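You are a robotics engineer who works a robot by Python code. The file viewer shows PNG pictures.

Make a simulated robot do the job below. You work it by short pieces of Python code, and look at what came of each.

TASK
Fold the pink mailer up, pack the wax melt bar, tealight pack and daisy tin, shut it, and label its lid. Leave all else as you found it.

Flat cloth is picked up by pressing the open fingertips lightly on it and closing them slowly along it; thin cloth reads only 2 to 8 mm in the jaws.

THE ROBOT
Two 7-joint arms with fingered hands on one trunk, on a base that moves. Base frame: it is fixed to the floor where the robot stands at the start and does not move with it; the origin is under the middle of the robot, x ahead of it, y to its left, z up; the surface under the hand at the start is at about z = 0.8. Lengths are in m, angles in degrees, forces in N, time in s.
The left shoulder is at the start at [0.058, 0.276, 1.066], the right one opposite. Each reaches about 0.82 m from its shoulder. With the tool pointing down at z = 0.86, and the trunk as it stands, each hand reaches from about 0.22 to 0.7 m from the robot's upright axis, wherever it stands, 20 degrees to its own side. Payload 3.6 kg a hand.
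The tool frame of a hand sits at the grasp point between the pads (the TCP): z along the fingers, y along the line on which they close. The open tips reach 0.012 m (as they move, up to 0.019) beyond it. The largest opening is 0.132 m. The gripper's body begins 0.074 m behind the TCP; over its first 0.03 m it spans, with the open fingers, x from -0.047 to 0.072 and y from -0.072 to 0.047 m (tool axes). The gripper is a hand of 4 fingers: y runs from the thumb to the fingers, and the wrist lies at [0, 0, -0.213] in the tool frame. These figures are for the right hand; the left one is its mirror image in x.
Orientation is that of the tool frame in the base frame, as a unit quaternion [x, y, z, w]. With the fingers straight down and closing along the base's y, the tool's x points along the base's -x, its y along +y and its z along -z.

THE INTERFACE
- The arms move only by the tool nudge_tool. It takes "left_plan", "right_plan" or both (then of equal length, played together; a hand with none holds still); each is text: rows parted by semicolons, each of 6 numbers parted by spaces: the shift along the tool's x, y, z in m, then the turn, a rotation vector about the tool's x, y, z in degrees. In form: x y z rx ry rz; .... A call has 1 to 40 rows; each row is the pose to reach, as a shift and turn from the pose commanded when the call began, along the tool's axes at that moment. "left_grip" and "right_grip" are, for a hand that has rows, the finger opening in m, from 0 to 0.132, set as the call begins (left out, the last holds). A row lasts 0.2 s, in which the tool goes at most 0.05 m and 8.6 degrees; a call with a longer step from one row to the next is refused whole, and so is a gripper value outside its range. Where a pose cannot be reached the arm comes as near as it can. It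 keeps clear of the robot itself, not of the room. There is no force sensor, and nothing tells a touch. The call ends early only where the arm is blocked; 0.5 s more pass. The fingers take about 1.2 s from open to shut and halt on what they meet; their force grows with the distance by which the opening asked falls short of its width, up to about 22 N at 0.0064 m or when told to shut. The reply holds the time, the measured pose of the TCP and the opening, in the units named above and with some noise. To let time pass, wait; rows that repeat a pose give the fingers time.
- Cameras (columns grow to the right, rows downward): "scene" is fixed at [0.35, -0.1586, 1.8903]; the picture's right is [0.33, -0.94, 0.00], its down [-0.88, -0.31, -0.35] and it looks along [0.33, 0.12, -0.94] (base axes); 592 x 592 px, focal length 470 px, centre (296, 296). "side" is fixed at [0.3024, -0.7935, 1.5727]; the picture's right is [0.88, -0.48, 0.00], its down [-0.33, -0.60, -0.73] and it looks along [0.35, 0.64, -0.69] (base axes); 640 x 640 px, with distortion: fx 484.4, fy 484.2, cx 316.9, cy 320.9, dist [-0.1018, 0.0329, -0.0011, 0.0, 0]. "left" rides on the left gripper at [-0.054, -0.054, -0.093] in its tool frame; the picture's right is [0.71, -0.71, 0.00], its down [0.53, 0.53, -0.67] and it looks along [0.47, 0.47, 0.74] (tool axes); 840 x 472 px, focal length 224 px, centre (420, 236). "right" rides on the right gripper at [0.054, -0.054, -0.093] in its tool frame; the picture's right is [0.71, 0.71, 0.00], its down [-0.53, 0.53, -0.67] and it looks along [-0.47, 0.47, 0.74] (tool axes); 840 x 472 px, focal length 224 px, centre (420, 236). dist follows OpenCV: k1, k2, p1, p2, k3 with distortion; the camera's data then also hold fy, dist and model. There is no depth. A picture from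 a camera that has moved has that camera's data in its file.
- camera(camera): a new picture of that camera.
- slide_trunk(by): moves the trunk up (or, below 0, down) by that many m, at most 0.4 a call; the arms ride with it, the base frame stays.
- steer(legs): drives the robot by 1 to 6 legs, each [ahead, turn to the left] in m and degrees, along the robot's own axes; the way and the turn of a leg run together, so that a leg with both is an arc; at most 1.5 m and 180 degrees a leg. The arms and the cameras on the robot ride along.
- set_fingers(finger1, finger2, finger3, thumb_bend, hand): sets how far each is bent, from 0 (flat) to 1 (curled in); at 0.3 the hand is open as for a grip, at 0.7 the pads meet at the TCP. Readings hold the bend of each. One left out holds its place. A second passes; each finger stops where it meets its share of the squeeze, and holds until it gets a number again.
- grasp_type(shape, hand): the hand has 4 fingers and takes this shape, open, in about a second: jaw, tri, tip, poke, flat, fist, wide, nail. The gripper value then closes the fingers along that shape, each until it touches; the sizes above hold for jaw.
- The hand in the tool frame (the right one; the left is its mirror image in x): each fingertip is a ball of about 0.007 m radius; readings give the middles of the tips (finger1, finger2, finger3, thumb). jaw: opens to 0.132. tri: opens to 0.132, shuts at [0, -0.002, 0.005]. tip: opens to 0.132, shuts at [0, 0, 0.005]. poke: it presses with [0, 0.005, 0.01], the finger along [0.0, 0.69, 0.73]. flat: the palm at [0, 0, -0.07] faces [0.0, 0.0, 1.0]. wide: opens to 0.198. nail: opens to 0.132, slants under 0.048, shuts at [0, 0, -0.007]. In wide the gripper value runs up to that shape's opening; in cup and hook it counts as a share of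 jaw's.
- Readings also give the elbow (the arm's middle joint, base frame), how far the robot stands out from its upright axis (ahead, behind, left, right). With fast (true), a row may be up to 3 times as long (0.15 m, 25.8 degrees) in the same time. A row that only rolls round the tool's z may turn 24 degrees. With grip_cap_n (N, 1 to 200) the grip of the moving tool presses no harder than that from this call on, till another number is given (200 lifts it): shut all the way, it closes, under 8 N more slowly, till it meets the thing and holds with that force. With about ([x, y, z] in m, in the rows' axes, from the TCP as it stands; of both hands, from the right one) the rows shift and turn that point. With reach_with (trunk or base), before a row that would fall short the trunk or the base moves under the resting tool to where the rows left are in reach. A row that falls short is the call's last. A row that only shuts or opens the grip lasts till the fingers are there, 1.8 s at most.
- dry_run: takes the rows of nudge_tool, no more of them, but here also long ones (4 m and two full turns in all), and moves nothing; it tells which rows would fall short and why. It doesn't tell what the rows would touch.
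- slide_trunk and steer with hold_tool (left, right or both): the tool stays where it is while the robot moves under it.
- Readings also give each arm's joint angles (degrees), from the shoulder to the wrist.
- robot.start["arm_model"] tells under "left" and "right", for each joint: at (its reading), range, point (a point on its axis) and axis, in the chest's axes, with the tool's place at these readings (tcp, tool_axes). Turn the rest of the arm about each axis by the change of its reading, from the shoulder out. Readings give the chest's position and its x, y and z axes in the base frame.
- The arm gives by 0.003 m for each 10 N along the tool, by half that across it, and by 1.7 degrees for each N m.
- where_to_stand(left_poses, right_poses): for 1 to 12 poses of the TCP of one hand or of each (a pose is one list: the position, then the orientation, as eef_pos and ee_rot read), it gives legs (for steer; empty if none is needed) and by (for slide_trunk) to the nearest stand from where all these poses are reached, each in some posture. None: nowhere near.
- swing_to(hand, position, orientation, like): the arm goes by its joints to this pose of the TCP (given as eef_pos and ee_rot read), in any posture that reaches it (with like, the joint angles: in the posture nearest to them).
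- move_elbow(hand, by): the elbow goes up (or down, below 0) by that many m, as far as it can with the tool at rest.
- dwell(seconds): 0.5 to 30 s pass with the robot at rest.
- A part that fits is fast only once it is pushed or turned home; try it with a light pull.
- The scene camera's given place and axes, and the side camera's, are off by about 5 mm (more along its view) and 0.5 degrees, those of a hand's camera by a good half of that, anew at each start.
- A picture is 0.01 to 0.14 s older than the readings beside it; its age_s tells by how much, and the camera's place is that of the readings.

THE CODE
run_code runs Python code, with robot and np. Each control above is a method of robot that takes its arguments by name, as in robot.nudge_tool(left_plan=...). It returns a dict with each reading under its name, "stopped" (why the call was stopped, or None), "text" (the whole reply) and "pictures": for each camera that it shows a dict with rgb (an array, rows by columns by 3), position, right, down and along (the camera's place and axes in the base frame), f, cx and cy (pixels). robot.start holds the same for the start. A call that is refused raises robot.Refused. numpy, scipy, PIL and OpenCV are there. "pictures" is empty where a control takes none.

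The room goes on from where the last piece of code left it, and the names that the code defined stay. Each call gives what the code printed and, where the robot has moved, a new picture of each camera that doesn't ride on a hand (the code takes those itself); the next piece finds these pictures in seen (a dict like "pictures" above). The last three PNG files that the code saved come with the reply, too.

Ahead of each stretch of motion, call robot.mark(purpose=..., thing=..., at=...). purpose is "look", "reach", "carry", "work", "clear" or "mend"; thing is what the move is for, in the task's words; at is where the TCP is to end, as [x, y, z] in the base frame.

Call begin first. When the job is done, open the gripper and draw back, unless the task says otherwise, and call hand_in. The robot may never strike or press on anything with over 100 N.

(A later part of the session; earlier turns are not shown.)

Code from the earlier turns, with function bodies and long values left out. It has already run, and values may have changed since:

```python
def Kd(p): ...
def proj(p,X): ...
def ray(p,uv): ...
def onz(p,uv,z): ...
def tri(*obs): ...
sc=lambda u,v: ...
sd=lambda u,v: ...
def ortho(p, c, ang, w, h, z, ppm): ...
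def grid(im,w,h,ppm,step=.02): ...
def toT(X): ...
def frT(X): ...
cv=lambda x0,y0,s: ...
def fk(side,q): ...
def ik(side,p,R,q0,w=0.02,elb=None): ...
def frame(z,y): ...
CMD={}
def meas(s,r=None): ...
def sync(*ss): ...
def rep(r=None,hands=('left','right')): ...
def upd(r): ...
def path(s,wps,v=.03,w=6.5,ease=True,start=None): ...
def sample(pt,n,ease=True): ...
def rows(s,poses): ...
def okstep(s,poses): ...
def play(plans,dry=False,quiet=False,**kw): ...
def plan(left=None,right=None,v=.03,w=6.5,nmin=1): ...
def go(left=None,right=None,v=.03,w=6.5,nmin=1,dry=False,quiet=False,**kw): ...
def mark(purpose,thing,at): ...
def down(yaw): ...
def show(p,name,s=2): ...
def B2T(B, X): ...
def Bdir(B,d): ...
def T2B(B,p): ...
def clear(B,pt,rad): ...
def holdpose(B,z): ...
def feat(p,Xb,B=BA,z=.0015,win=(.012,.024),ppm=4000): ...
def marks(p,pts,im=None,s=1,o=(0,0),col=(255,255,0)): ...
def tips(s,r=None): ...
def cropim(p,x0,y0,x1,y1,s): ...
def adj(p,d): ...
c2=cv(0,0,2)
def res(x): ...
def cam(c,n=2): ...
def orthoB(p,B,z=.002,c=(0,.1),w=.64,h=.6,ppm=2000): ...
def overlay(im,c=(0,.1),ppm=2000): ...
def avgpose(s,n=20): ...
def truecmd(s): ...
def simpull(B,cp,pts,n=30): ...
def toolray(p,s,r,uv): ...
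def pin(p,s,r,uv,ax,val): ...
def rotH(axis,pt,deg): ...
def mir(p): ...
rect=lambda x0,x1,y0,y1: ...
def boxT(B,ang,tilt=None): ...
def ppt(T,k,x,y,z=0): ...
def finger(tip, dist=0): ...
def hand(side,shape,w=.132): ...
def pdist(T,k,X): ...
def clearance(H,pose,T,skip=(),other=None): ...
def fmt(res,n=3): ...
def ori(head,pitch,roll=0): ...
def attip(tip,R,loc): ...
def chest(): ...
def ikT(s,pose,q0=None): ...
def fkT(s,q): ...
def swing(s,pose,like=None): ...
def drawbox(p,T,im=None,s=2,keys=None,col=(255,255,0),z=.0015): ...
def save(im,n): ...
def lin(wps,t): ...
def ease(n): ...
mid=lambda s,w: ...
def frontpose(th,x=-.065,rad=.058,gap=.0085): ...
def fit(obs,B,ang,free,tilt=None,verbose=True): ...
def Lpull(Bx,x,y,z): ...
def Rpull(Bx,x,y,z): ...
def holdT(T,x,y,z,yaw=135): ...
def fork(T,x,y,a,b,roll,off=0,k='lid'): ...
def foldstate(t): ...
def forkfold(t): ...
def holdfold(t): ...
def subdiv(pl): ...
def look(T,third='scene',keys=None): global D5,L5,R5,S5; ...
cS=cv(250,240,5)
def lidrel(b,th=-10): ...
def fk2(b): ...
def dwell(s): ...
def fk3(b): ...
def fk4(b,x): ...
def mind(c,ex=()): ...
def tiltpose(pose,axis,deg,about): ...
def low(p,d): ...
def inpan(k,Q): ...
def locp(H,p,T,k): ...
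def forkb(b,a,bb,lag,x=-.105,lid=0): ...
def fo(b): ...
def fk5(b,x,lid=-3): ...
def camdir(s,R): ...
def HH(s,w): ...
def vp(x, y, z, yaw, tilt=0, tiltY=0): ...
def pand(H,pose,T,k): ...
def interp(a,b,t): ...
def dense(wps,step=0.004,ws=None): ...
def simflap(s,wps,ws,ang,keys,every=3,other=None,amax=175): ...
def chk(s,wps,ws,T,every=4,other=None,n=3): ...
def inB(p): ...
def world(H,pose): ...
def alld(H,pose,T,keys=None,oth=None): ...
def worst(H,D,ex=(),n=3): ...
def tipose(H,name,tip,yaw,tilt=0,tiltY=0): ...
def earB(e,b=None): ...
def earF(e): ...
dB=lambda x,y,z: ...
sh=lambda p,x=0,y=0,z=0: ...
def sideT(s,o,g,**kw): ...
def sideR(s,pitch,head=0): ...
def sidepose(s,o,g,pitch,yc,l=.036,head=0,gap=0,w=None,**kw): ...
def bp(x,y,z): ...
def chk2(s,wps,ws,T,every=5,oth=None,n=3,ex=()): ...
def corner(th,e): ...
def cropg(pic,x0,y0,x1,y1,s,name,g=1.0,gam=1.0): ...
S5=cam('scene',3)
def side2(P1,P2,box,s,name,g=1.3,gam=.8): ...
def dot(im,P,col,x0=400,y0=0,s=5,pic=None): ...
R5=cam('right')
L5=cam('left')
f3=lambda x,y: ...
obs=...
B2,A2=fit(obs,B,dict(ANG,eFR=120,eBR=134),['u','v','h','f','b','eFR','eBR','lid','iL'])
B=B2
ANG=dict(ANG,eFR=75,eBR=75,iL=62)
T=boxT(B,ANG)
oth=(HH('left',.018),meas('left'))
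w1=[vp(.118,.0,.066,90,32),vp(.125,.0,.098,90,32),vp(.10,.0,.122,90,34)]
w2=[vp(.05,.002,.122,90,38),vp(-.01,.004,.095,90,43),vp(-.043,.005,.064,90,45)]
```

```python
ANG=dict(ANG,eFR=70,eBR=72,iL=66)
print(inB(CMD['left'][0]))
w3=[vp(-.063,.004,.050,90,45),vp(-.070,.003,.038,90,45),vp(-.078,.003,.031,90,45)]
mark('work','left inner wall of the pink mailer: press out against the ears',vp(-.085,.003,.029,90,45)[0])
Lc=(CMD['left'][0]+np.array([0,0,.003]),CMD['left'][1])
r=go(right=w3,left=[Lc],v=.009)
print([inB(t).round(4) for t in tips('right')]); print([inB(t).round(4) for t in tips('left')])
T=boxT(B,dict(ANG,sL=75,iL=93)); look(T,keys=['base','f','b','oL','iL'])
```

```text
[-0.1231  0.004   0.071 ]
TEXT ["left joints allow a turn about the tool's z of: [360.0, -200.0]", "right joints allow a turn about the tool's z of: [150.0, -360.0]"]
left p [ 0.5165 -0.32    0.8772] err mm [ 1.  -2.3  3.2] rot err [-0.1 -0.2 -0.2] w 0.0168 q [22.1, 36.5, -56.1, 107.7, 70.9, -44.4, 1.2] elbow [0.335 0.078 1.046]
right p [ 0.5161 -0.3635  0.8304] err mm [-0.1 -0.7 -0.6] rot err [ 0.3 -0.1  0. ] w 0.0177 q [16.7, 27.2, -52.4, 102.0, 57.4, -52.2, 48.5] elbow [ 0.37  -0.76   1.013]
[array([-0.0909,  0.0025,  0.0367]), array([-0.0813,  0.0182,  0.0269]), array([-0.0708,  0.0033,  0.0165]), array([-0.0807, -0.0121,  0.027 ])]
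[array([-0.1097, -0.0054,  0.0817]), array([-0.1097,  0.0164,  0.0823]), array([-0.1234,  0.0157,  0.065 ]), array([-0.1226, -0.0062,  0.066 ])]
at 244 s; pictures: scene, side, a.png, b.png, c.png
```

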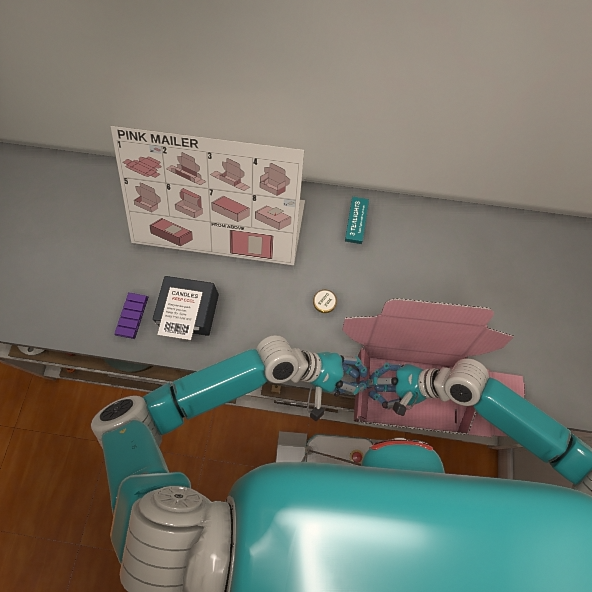

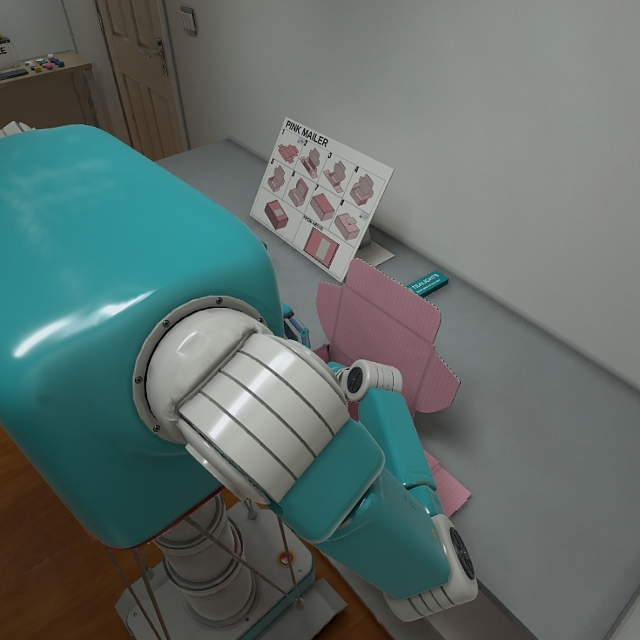

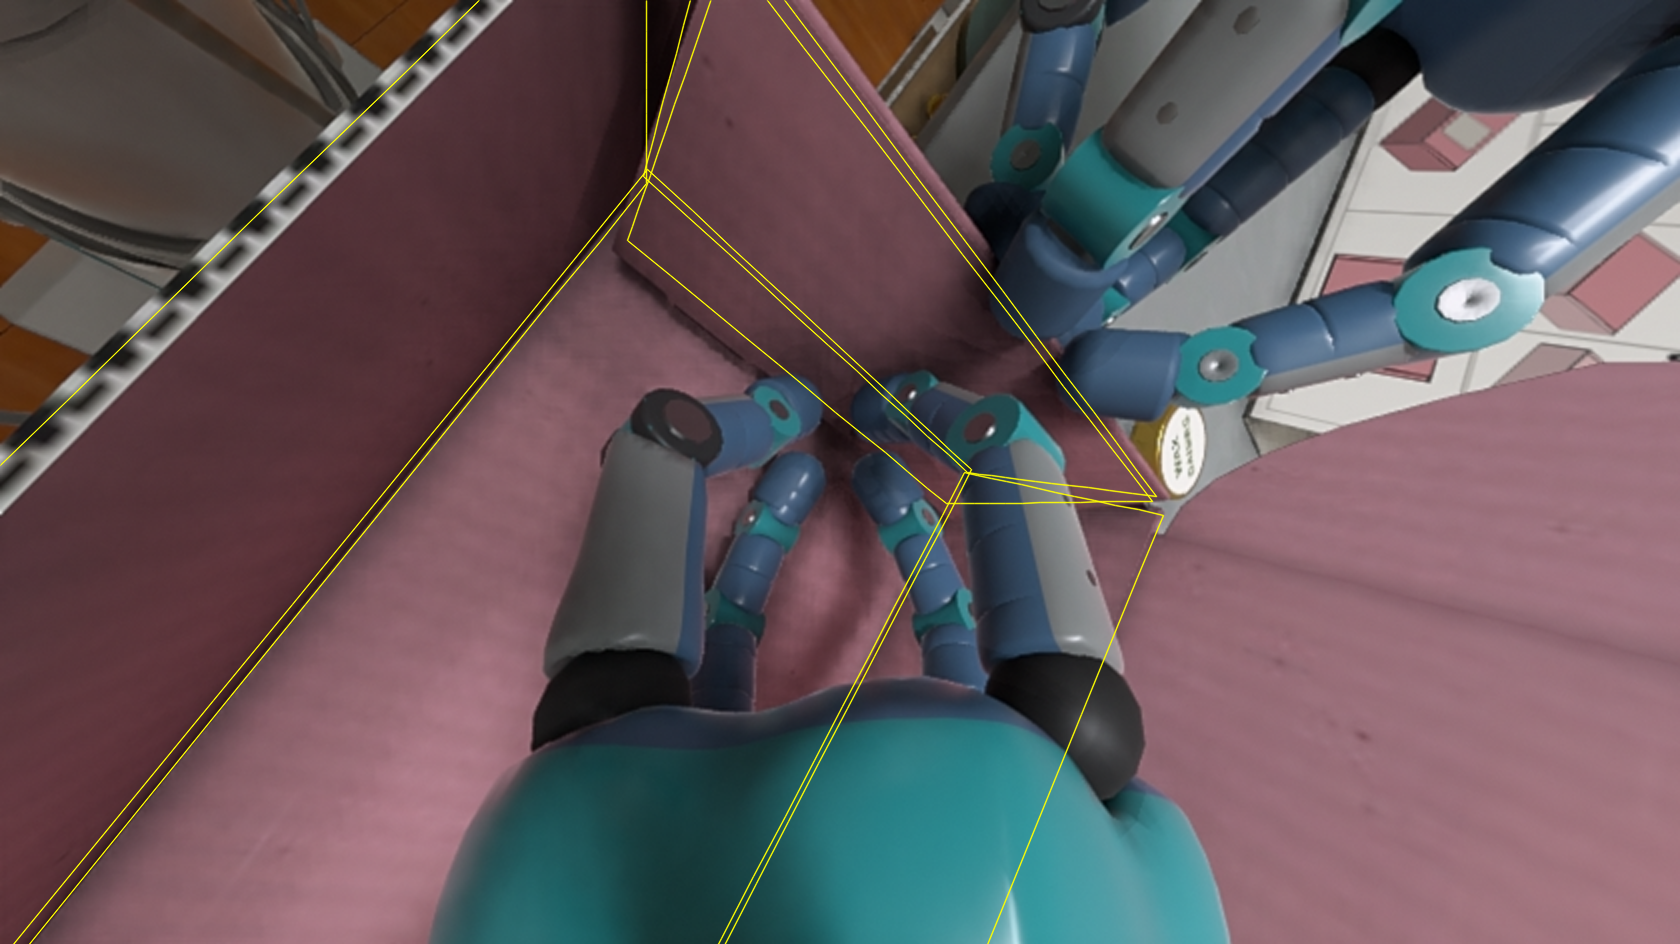

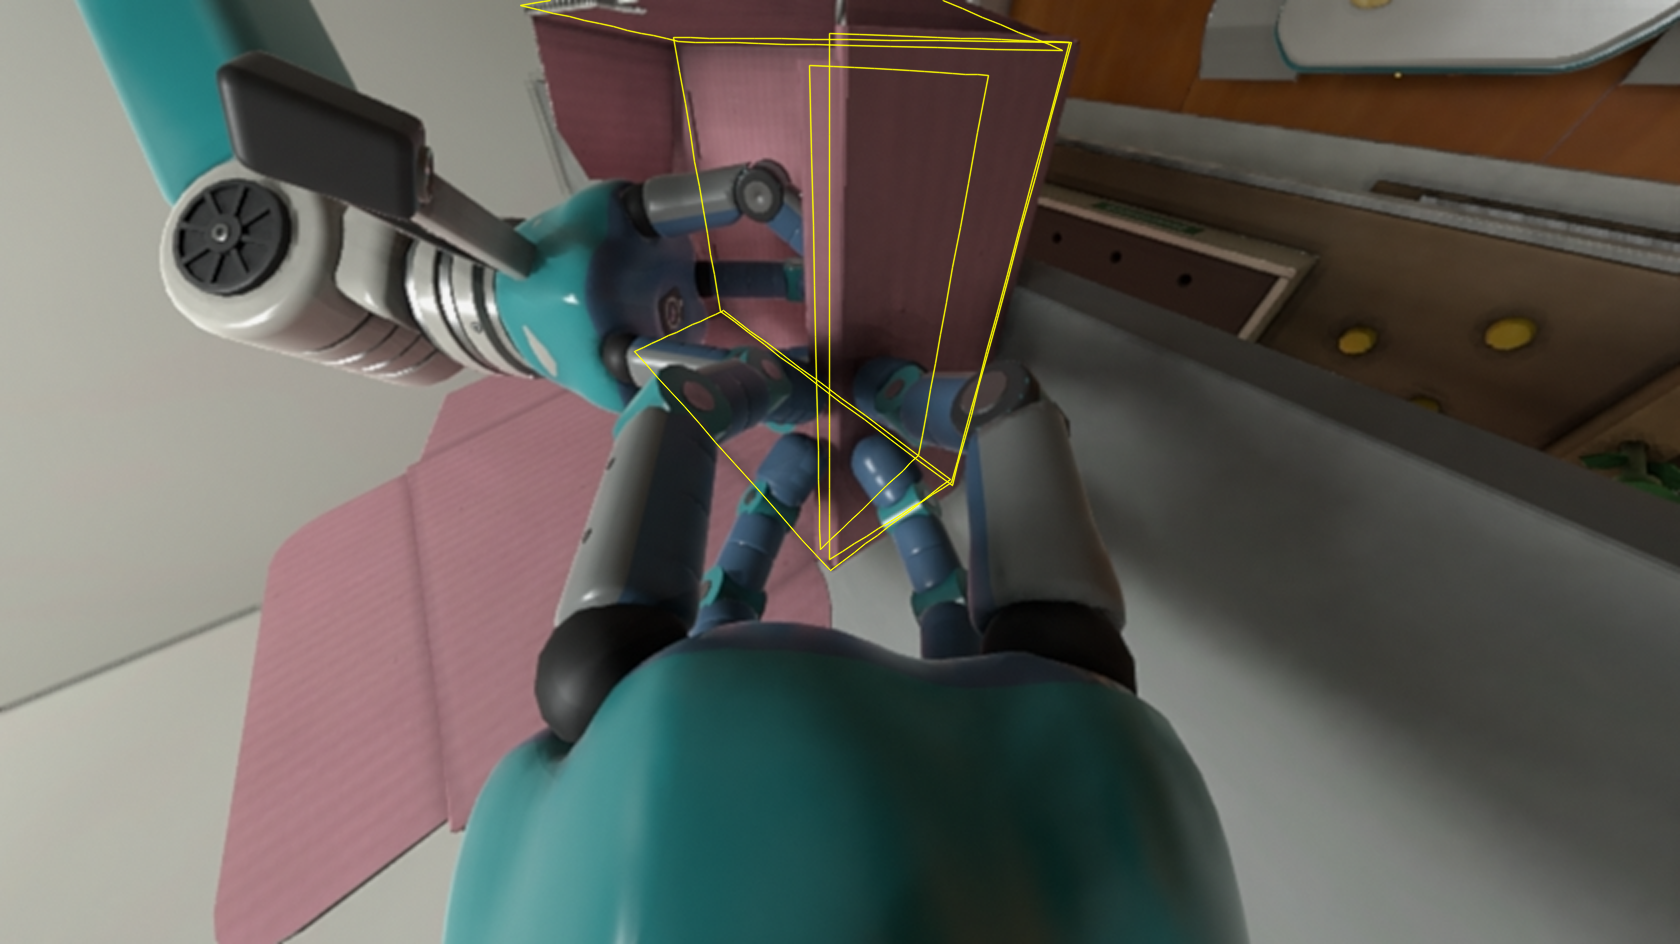

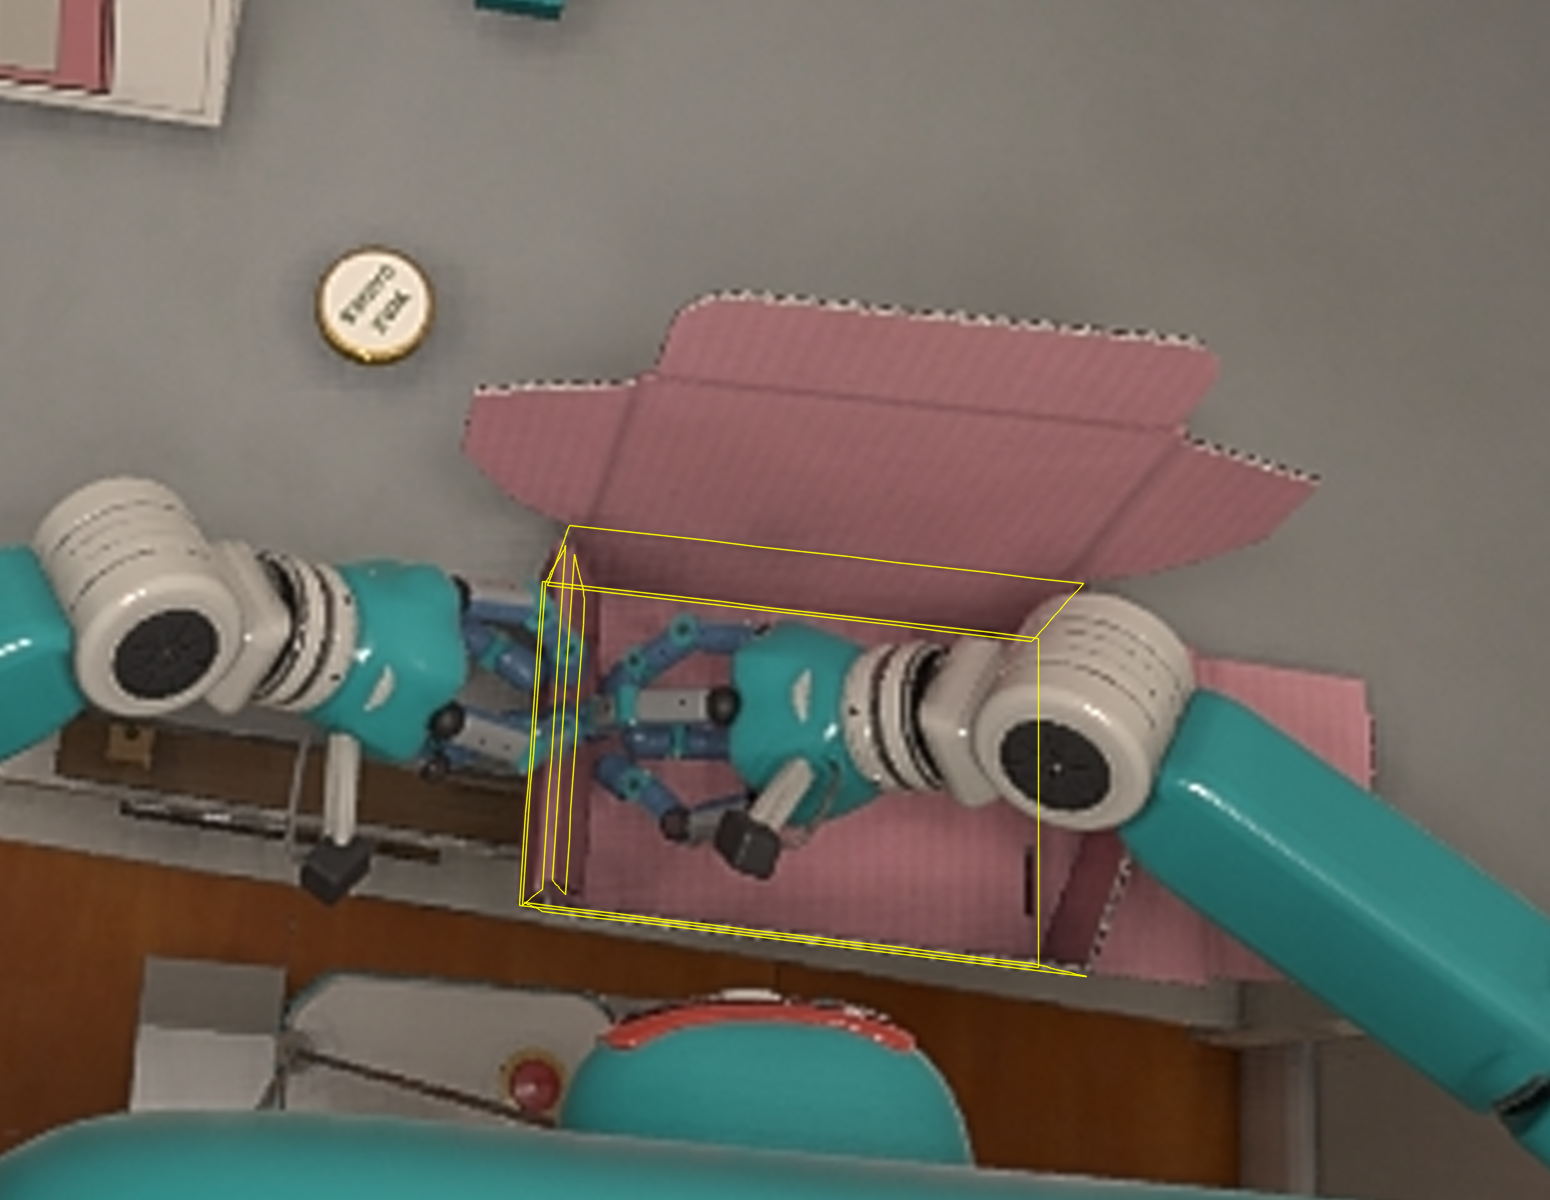

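```python
def st():
    print('R',inB(meas('right')[0]),'f1',inB(tips('right')[0]).round(4),' L',inB(meas('left')[0]),[inB(t).round(4) for t in tips('left')[:3]])
r=go(right=[vp(-.0835,.003,.031,90,45)],v=.002); st()
R5=cam('right'); cropg(R5,270,30,450,220,6,'a.png',2.0,0.7)
r=go(right=[vp(-.0875,.003,.030,90,45)],v=.001); st()
R5=cam('right'); cropg(R5,270,30,450,220,6,'b.png',2.0,0.7)
L5=cam('left'); cropg(L5,320,0,560,300,4,'c.png',1.6,0.7)
```

```text
TEXT ["right joints allow a turn about the tool's z of: [150.0, -360.0]"]
right p [ 0.5161 -0.3589  0.8299] err mm [ 0.2 -1.6 -1.1] rot err [0.2 0.1 0. ] w 0.0181 q [16.8, 26.5, -52.6, 101.6, 56.9, -52.3, 48.9] elbow [ 0.37  -0.753  1.01 ]
R [-0.0819  0.0031  0.0299] f1 [-0.0939  0.0027  0.0367]  L [-0.1211  0.0049  0.0769] [array([-0.1117, -0.0048,  0.0825]), array([-0.1104,  0.0151,  0.0817]), array([-0.1238,  0.0157,  0.0647])]
TEXT ["right joints allow a turn about the tool's z of: [150.0, -360.0]"]
right p [ 0.5169 -0.3566  0.8294] err mm [ 1.1 -3.3 -0.6] rot err [0.2 0.2 0.1] w 0.0181 q [17.0, 25.9, -52.8, 101.0, 56.6, -52.3, 49.0] elbow [ 0.367 -0.753  1.008]
R [-0.0842  0.0039  0.0294] f1 [-0.0971  0.0041  0.0358]  L [-0.1238  0.006   0.077 ] [array([-0.1144, -0.0038,  0.0826]), array([-0.1131,  0.0161,  0.0818]), array([-0.1272,  0.017 ,  0.0645])]
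at 246 s; pictures: scene, side, a.png, b.png, c.png
```

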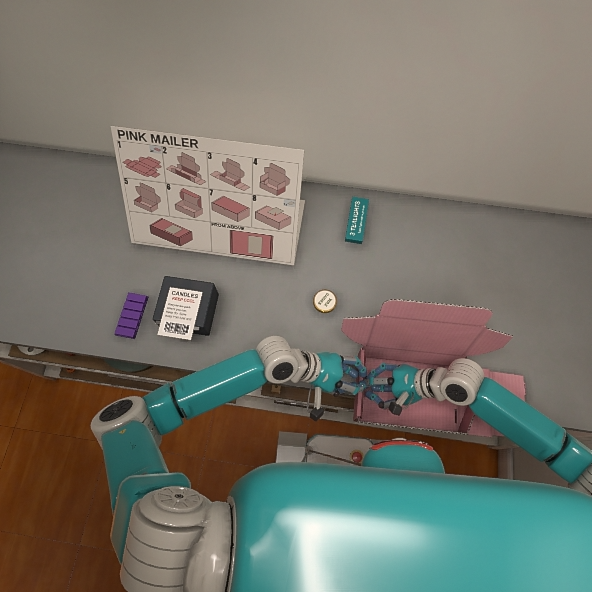

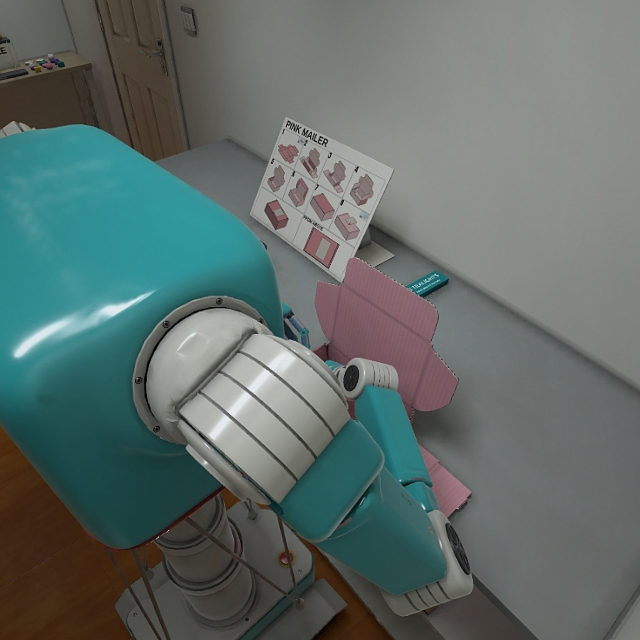

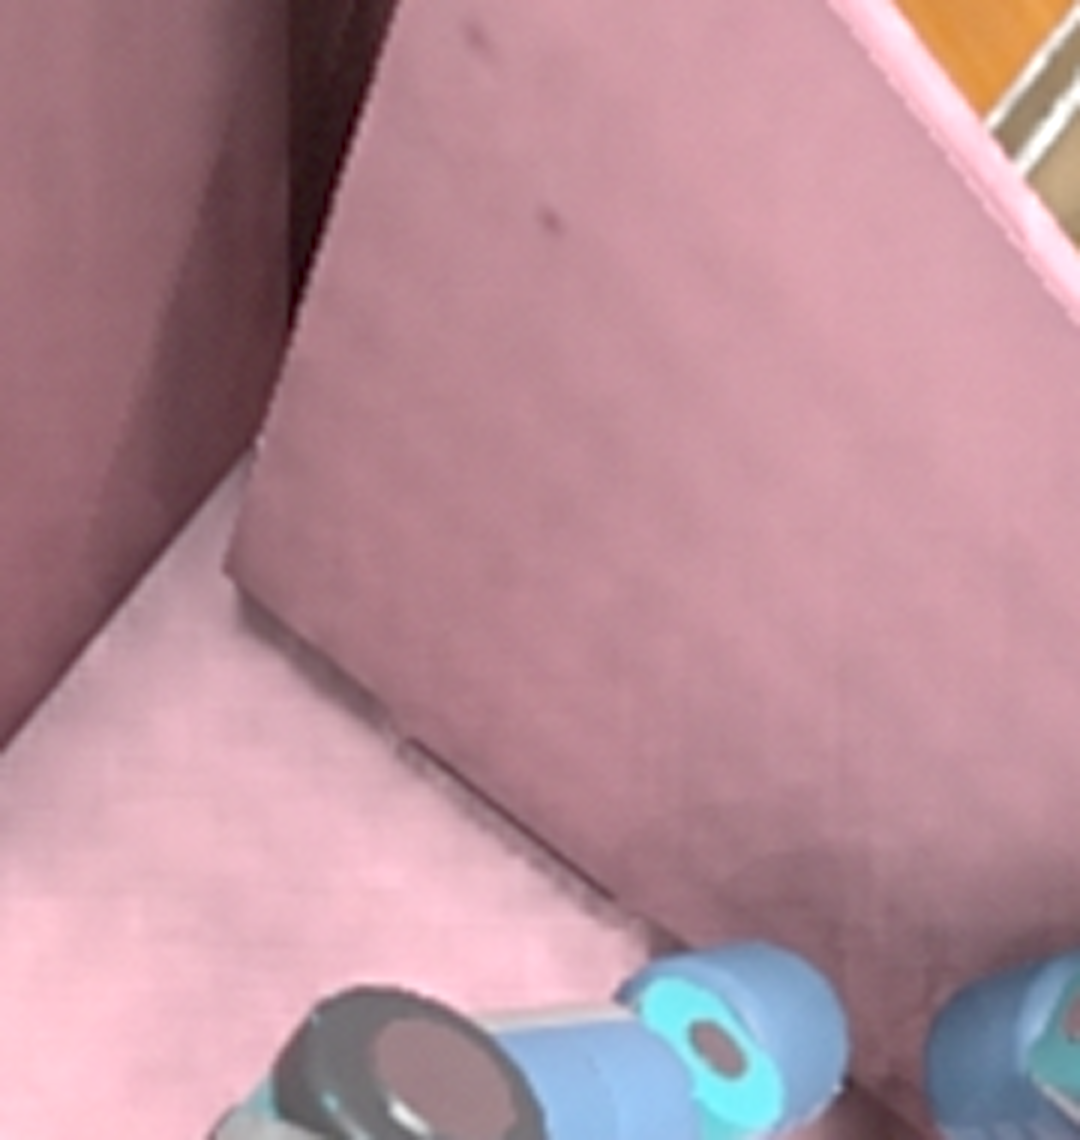

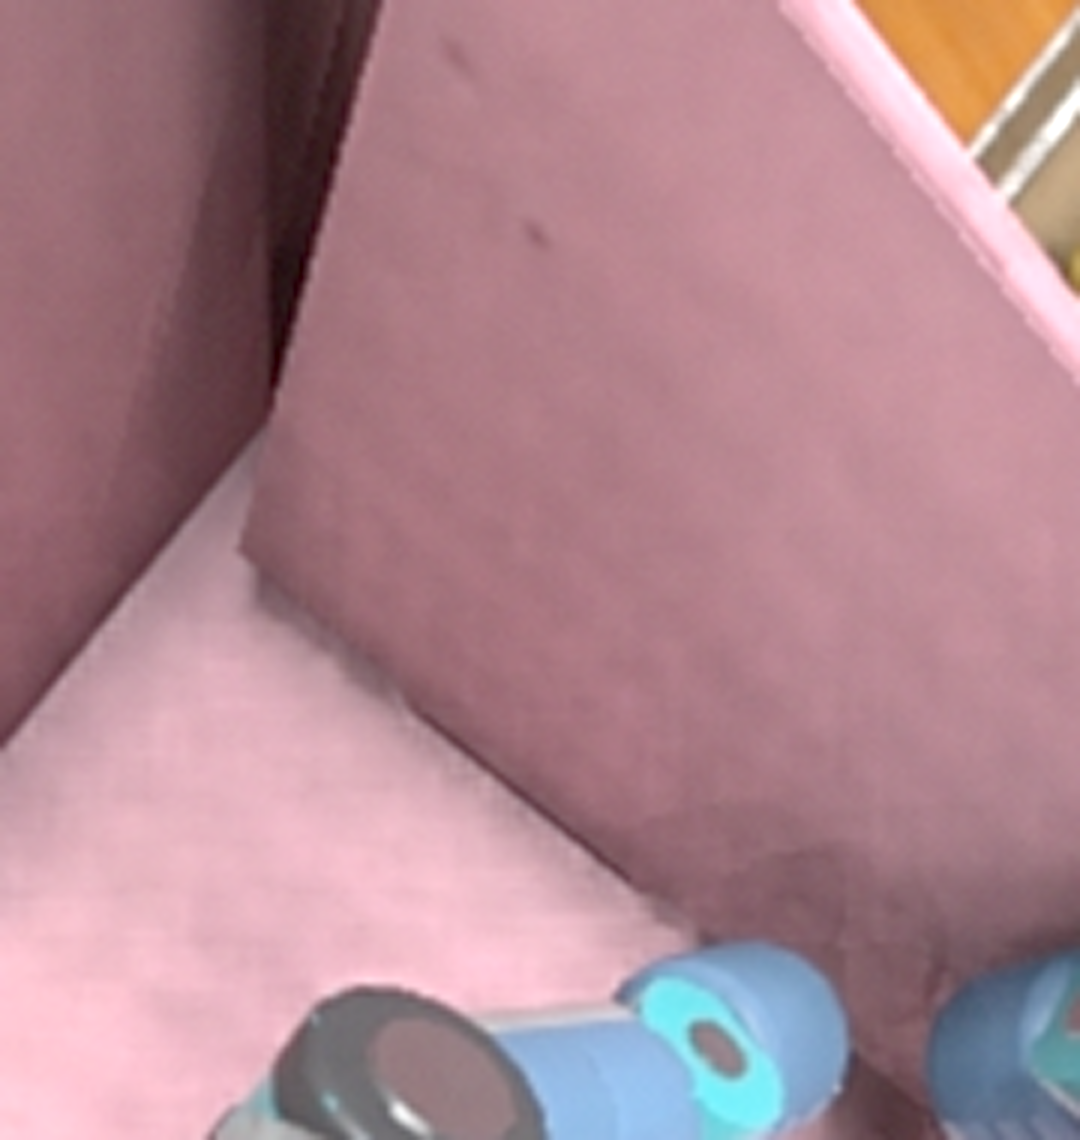

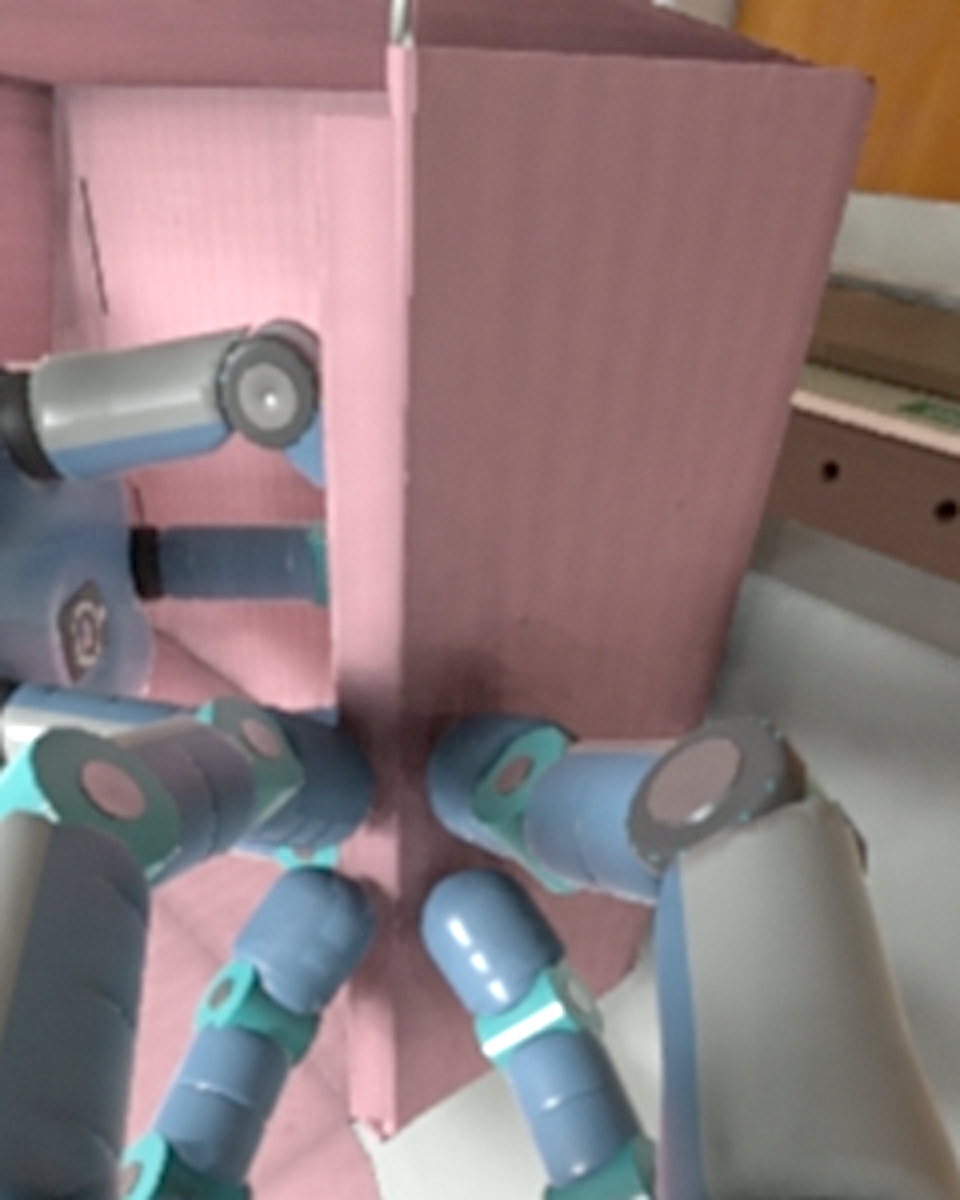

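```python
T=boxT(B,dict(ANG,sL=75,iL=95)); look(T,keys=['base','f','oL','iL'])
cropg(R5,0,0,840,472,2,'a.png',1.5,0.8)
rep()
```

```text
left p [ 0.5175 -0.3169  0.877 ] err mm [1.9 0.8 3. ] rot err [ 0.2 -0.4  0.1] w 0.0182 q [22.0, 36.7, -56.0, 107.8, 70.7, -44.5, 1.3] elbow [0.332 0.08  1.046]
right p [ 0.5169 -0.3566  0.8294] err mm [ 1.1 -3.3 -0.6] rot err [0.2 0.2 0.1] w 0.0181 q [17.0, 25.9, -52.8, 101.0, 56.6, -52.3, 49.0] elbow [ 0.367 -0.753  1.008]
at 246 s; pictures: b.png, c.png, a.png
```

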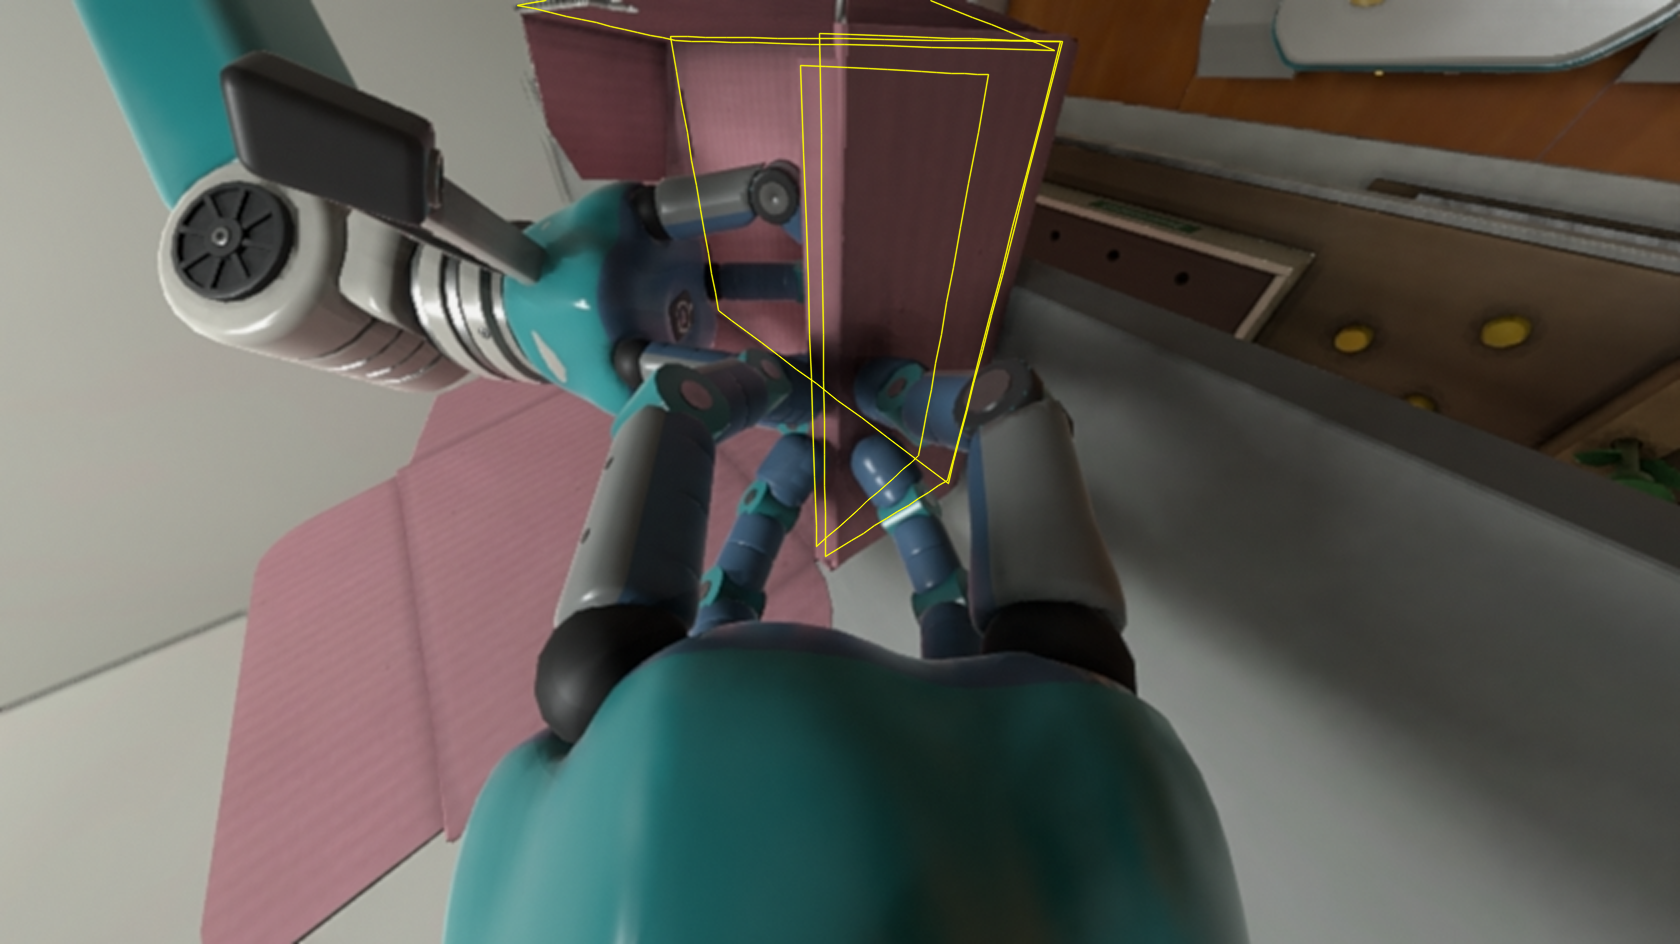

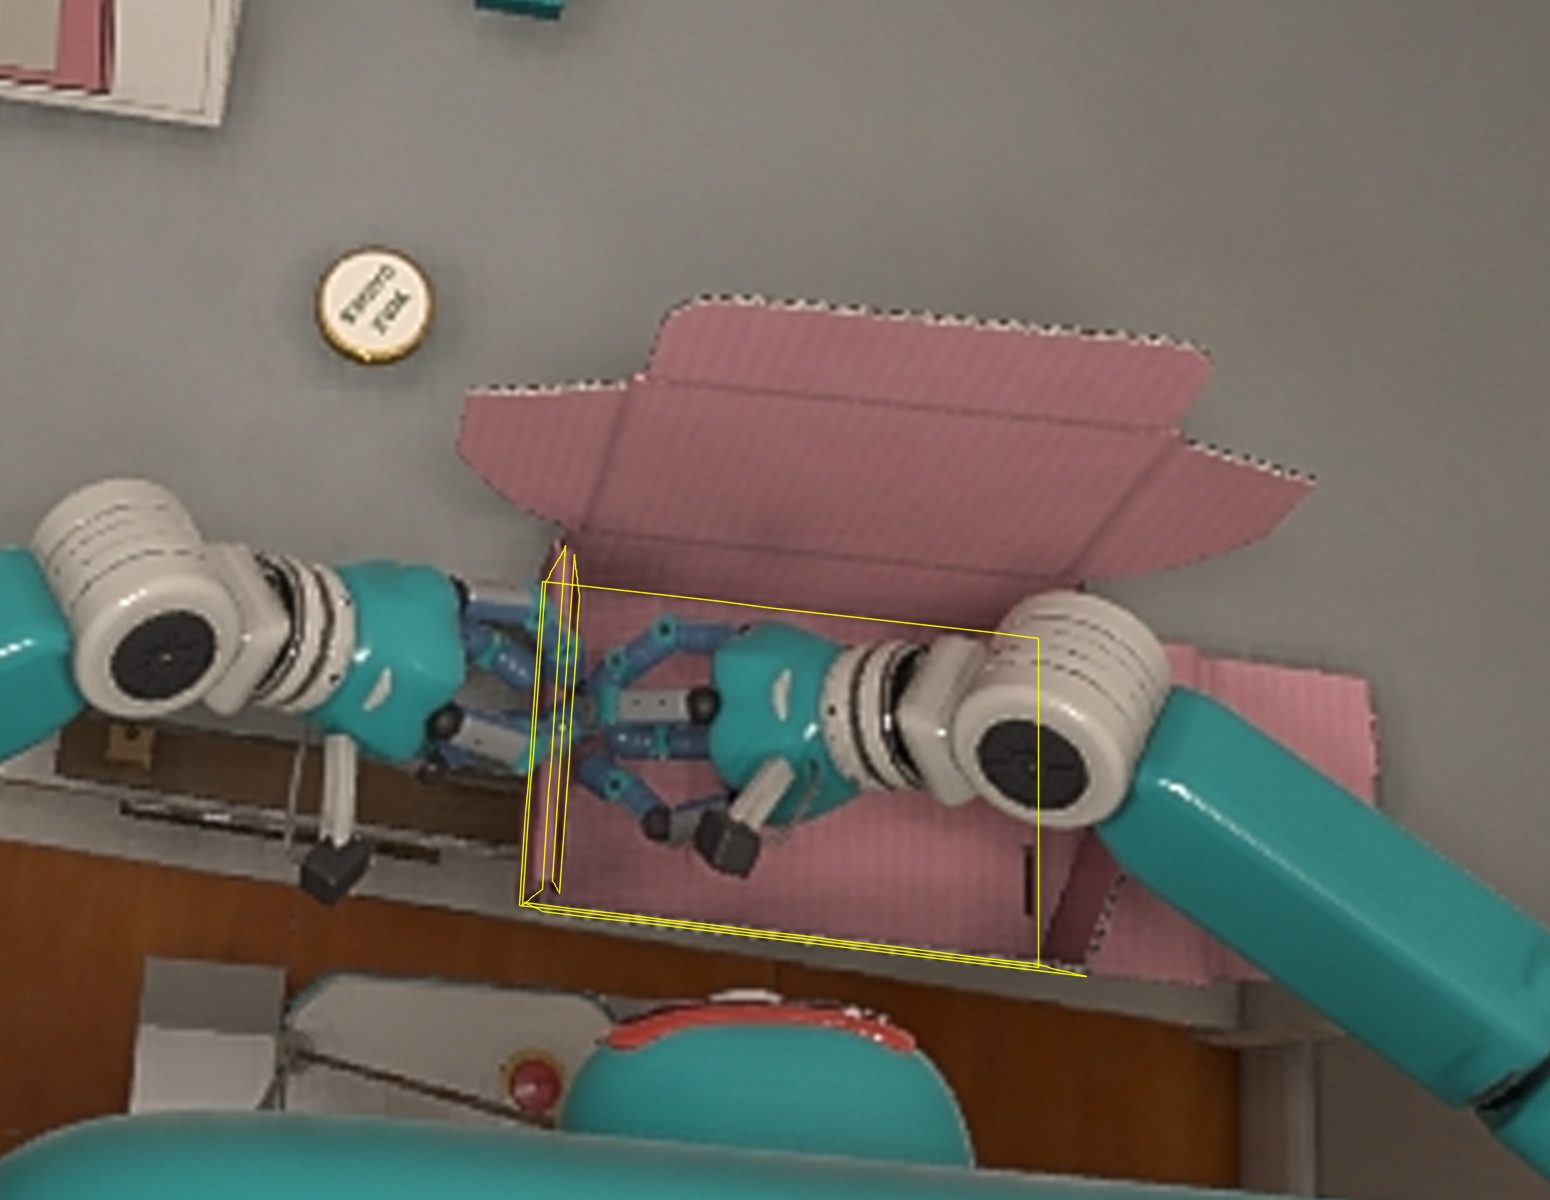

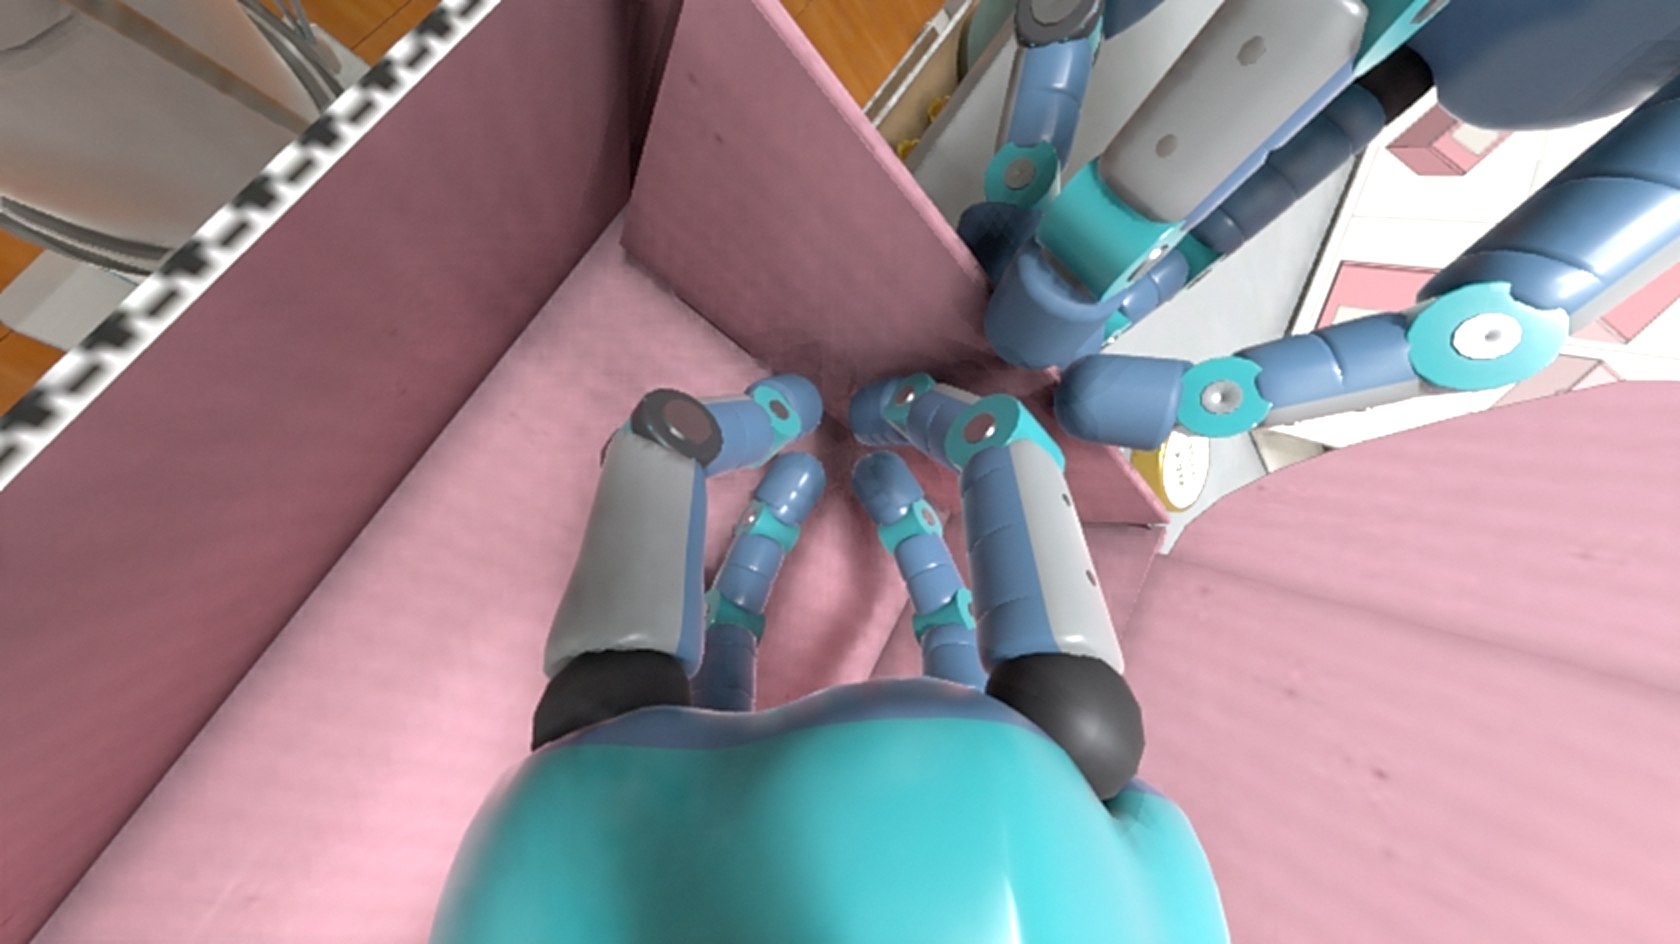

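```python
Lc=(CMD['left'][0]+Bdir(B,(.004,0,0)),CMD['left'][1])
r=go(right=[vp(-.093,.003,.030,90,45)],left=[Lc],v=.001); st()
R5=cam('right'); cropg(R5,270,30,450,220,6,'a.png',2.0,0.7)
L5=cam('left'); cropg(L5,220,0,580,300,3,'c.png',1.6,0.7)
```

```text
TEXT ["left joints allow a turn about the tool's z of: [360.0, -200.0]", "right joints allow a turn about the tool's z of: [150.0, -360.0]"]
left p [ 0.5176 -0.3174  0.877 ] err mm [1.9 4.3 3. ] rot err [ 0.6 -0.3  0.2] w 0.0183 q [22.2, 36.5, -56.1, 108.0, 69.9, -44.9, 2.1] elbow [0.336 0.078 1.044]
right p [ 0.5162 -0.3542  0.8285] err mm [ 0.6 -6.4 -1.5] rot err [0.3 0.1 0.1] w 0.018 q [17.0, 25.6, -52.9, 100.8, 56.3, -52.2, 49.1] elbow [ 0.369 -0.751  1.009]
R [-0.0866  0.0033  0.0285] f1 [-0.0986  0.0033  0.0351]  L [-0.1233  0.006   0.077 ] [array([-0.1127, -0.0043,  0.0825]), array([-0.1138,  0.0166,  0.0822]), array([-0.1268,  0.017 ,  0.0645])]
at 248 s; pictures: scene, side, a.png, c.png
```

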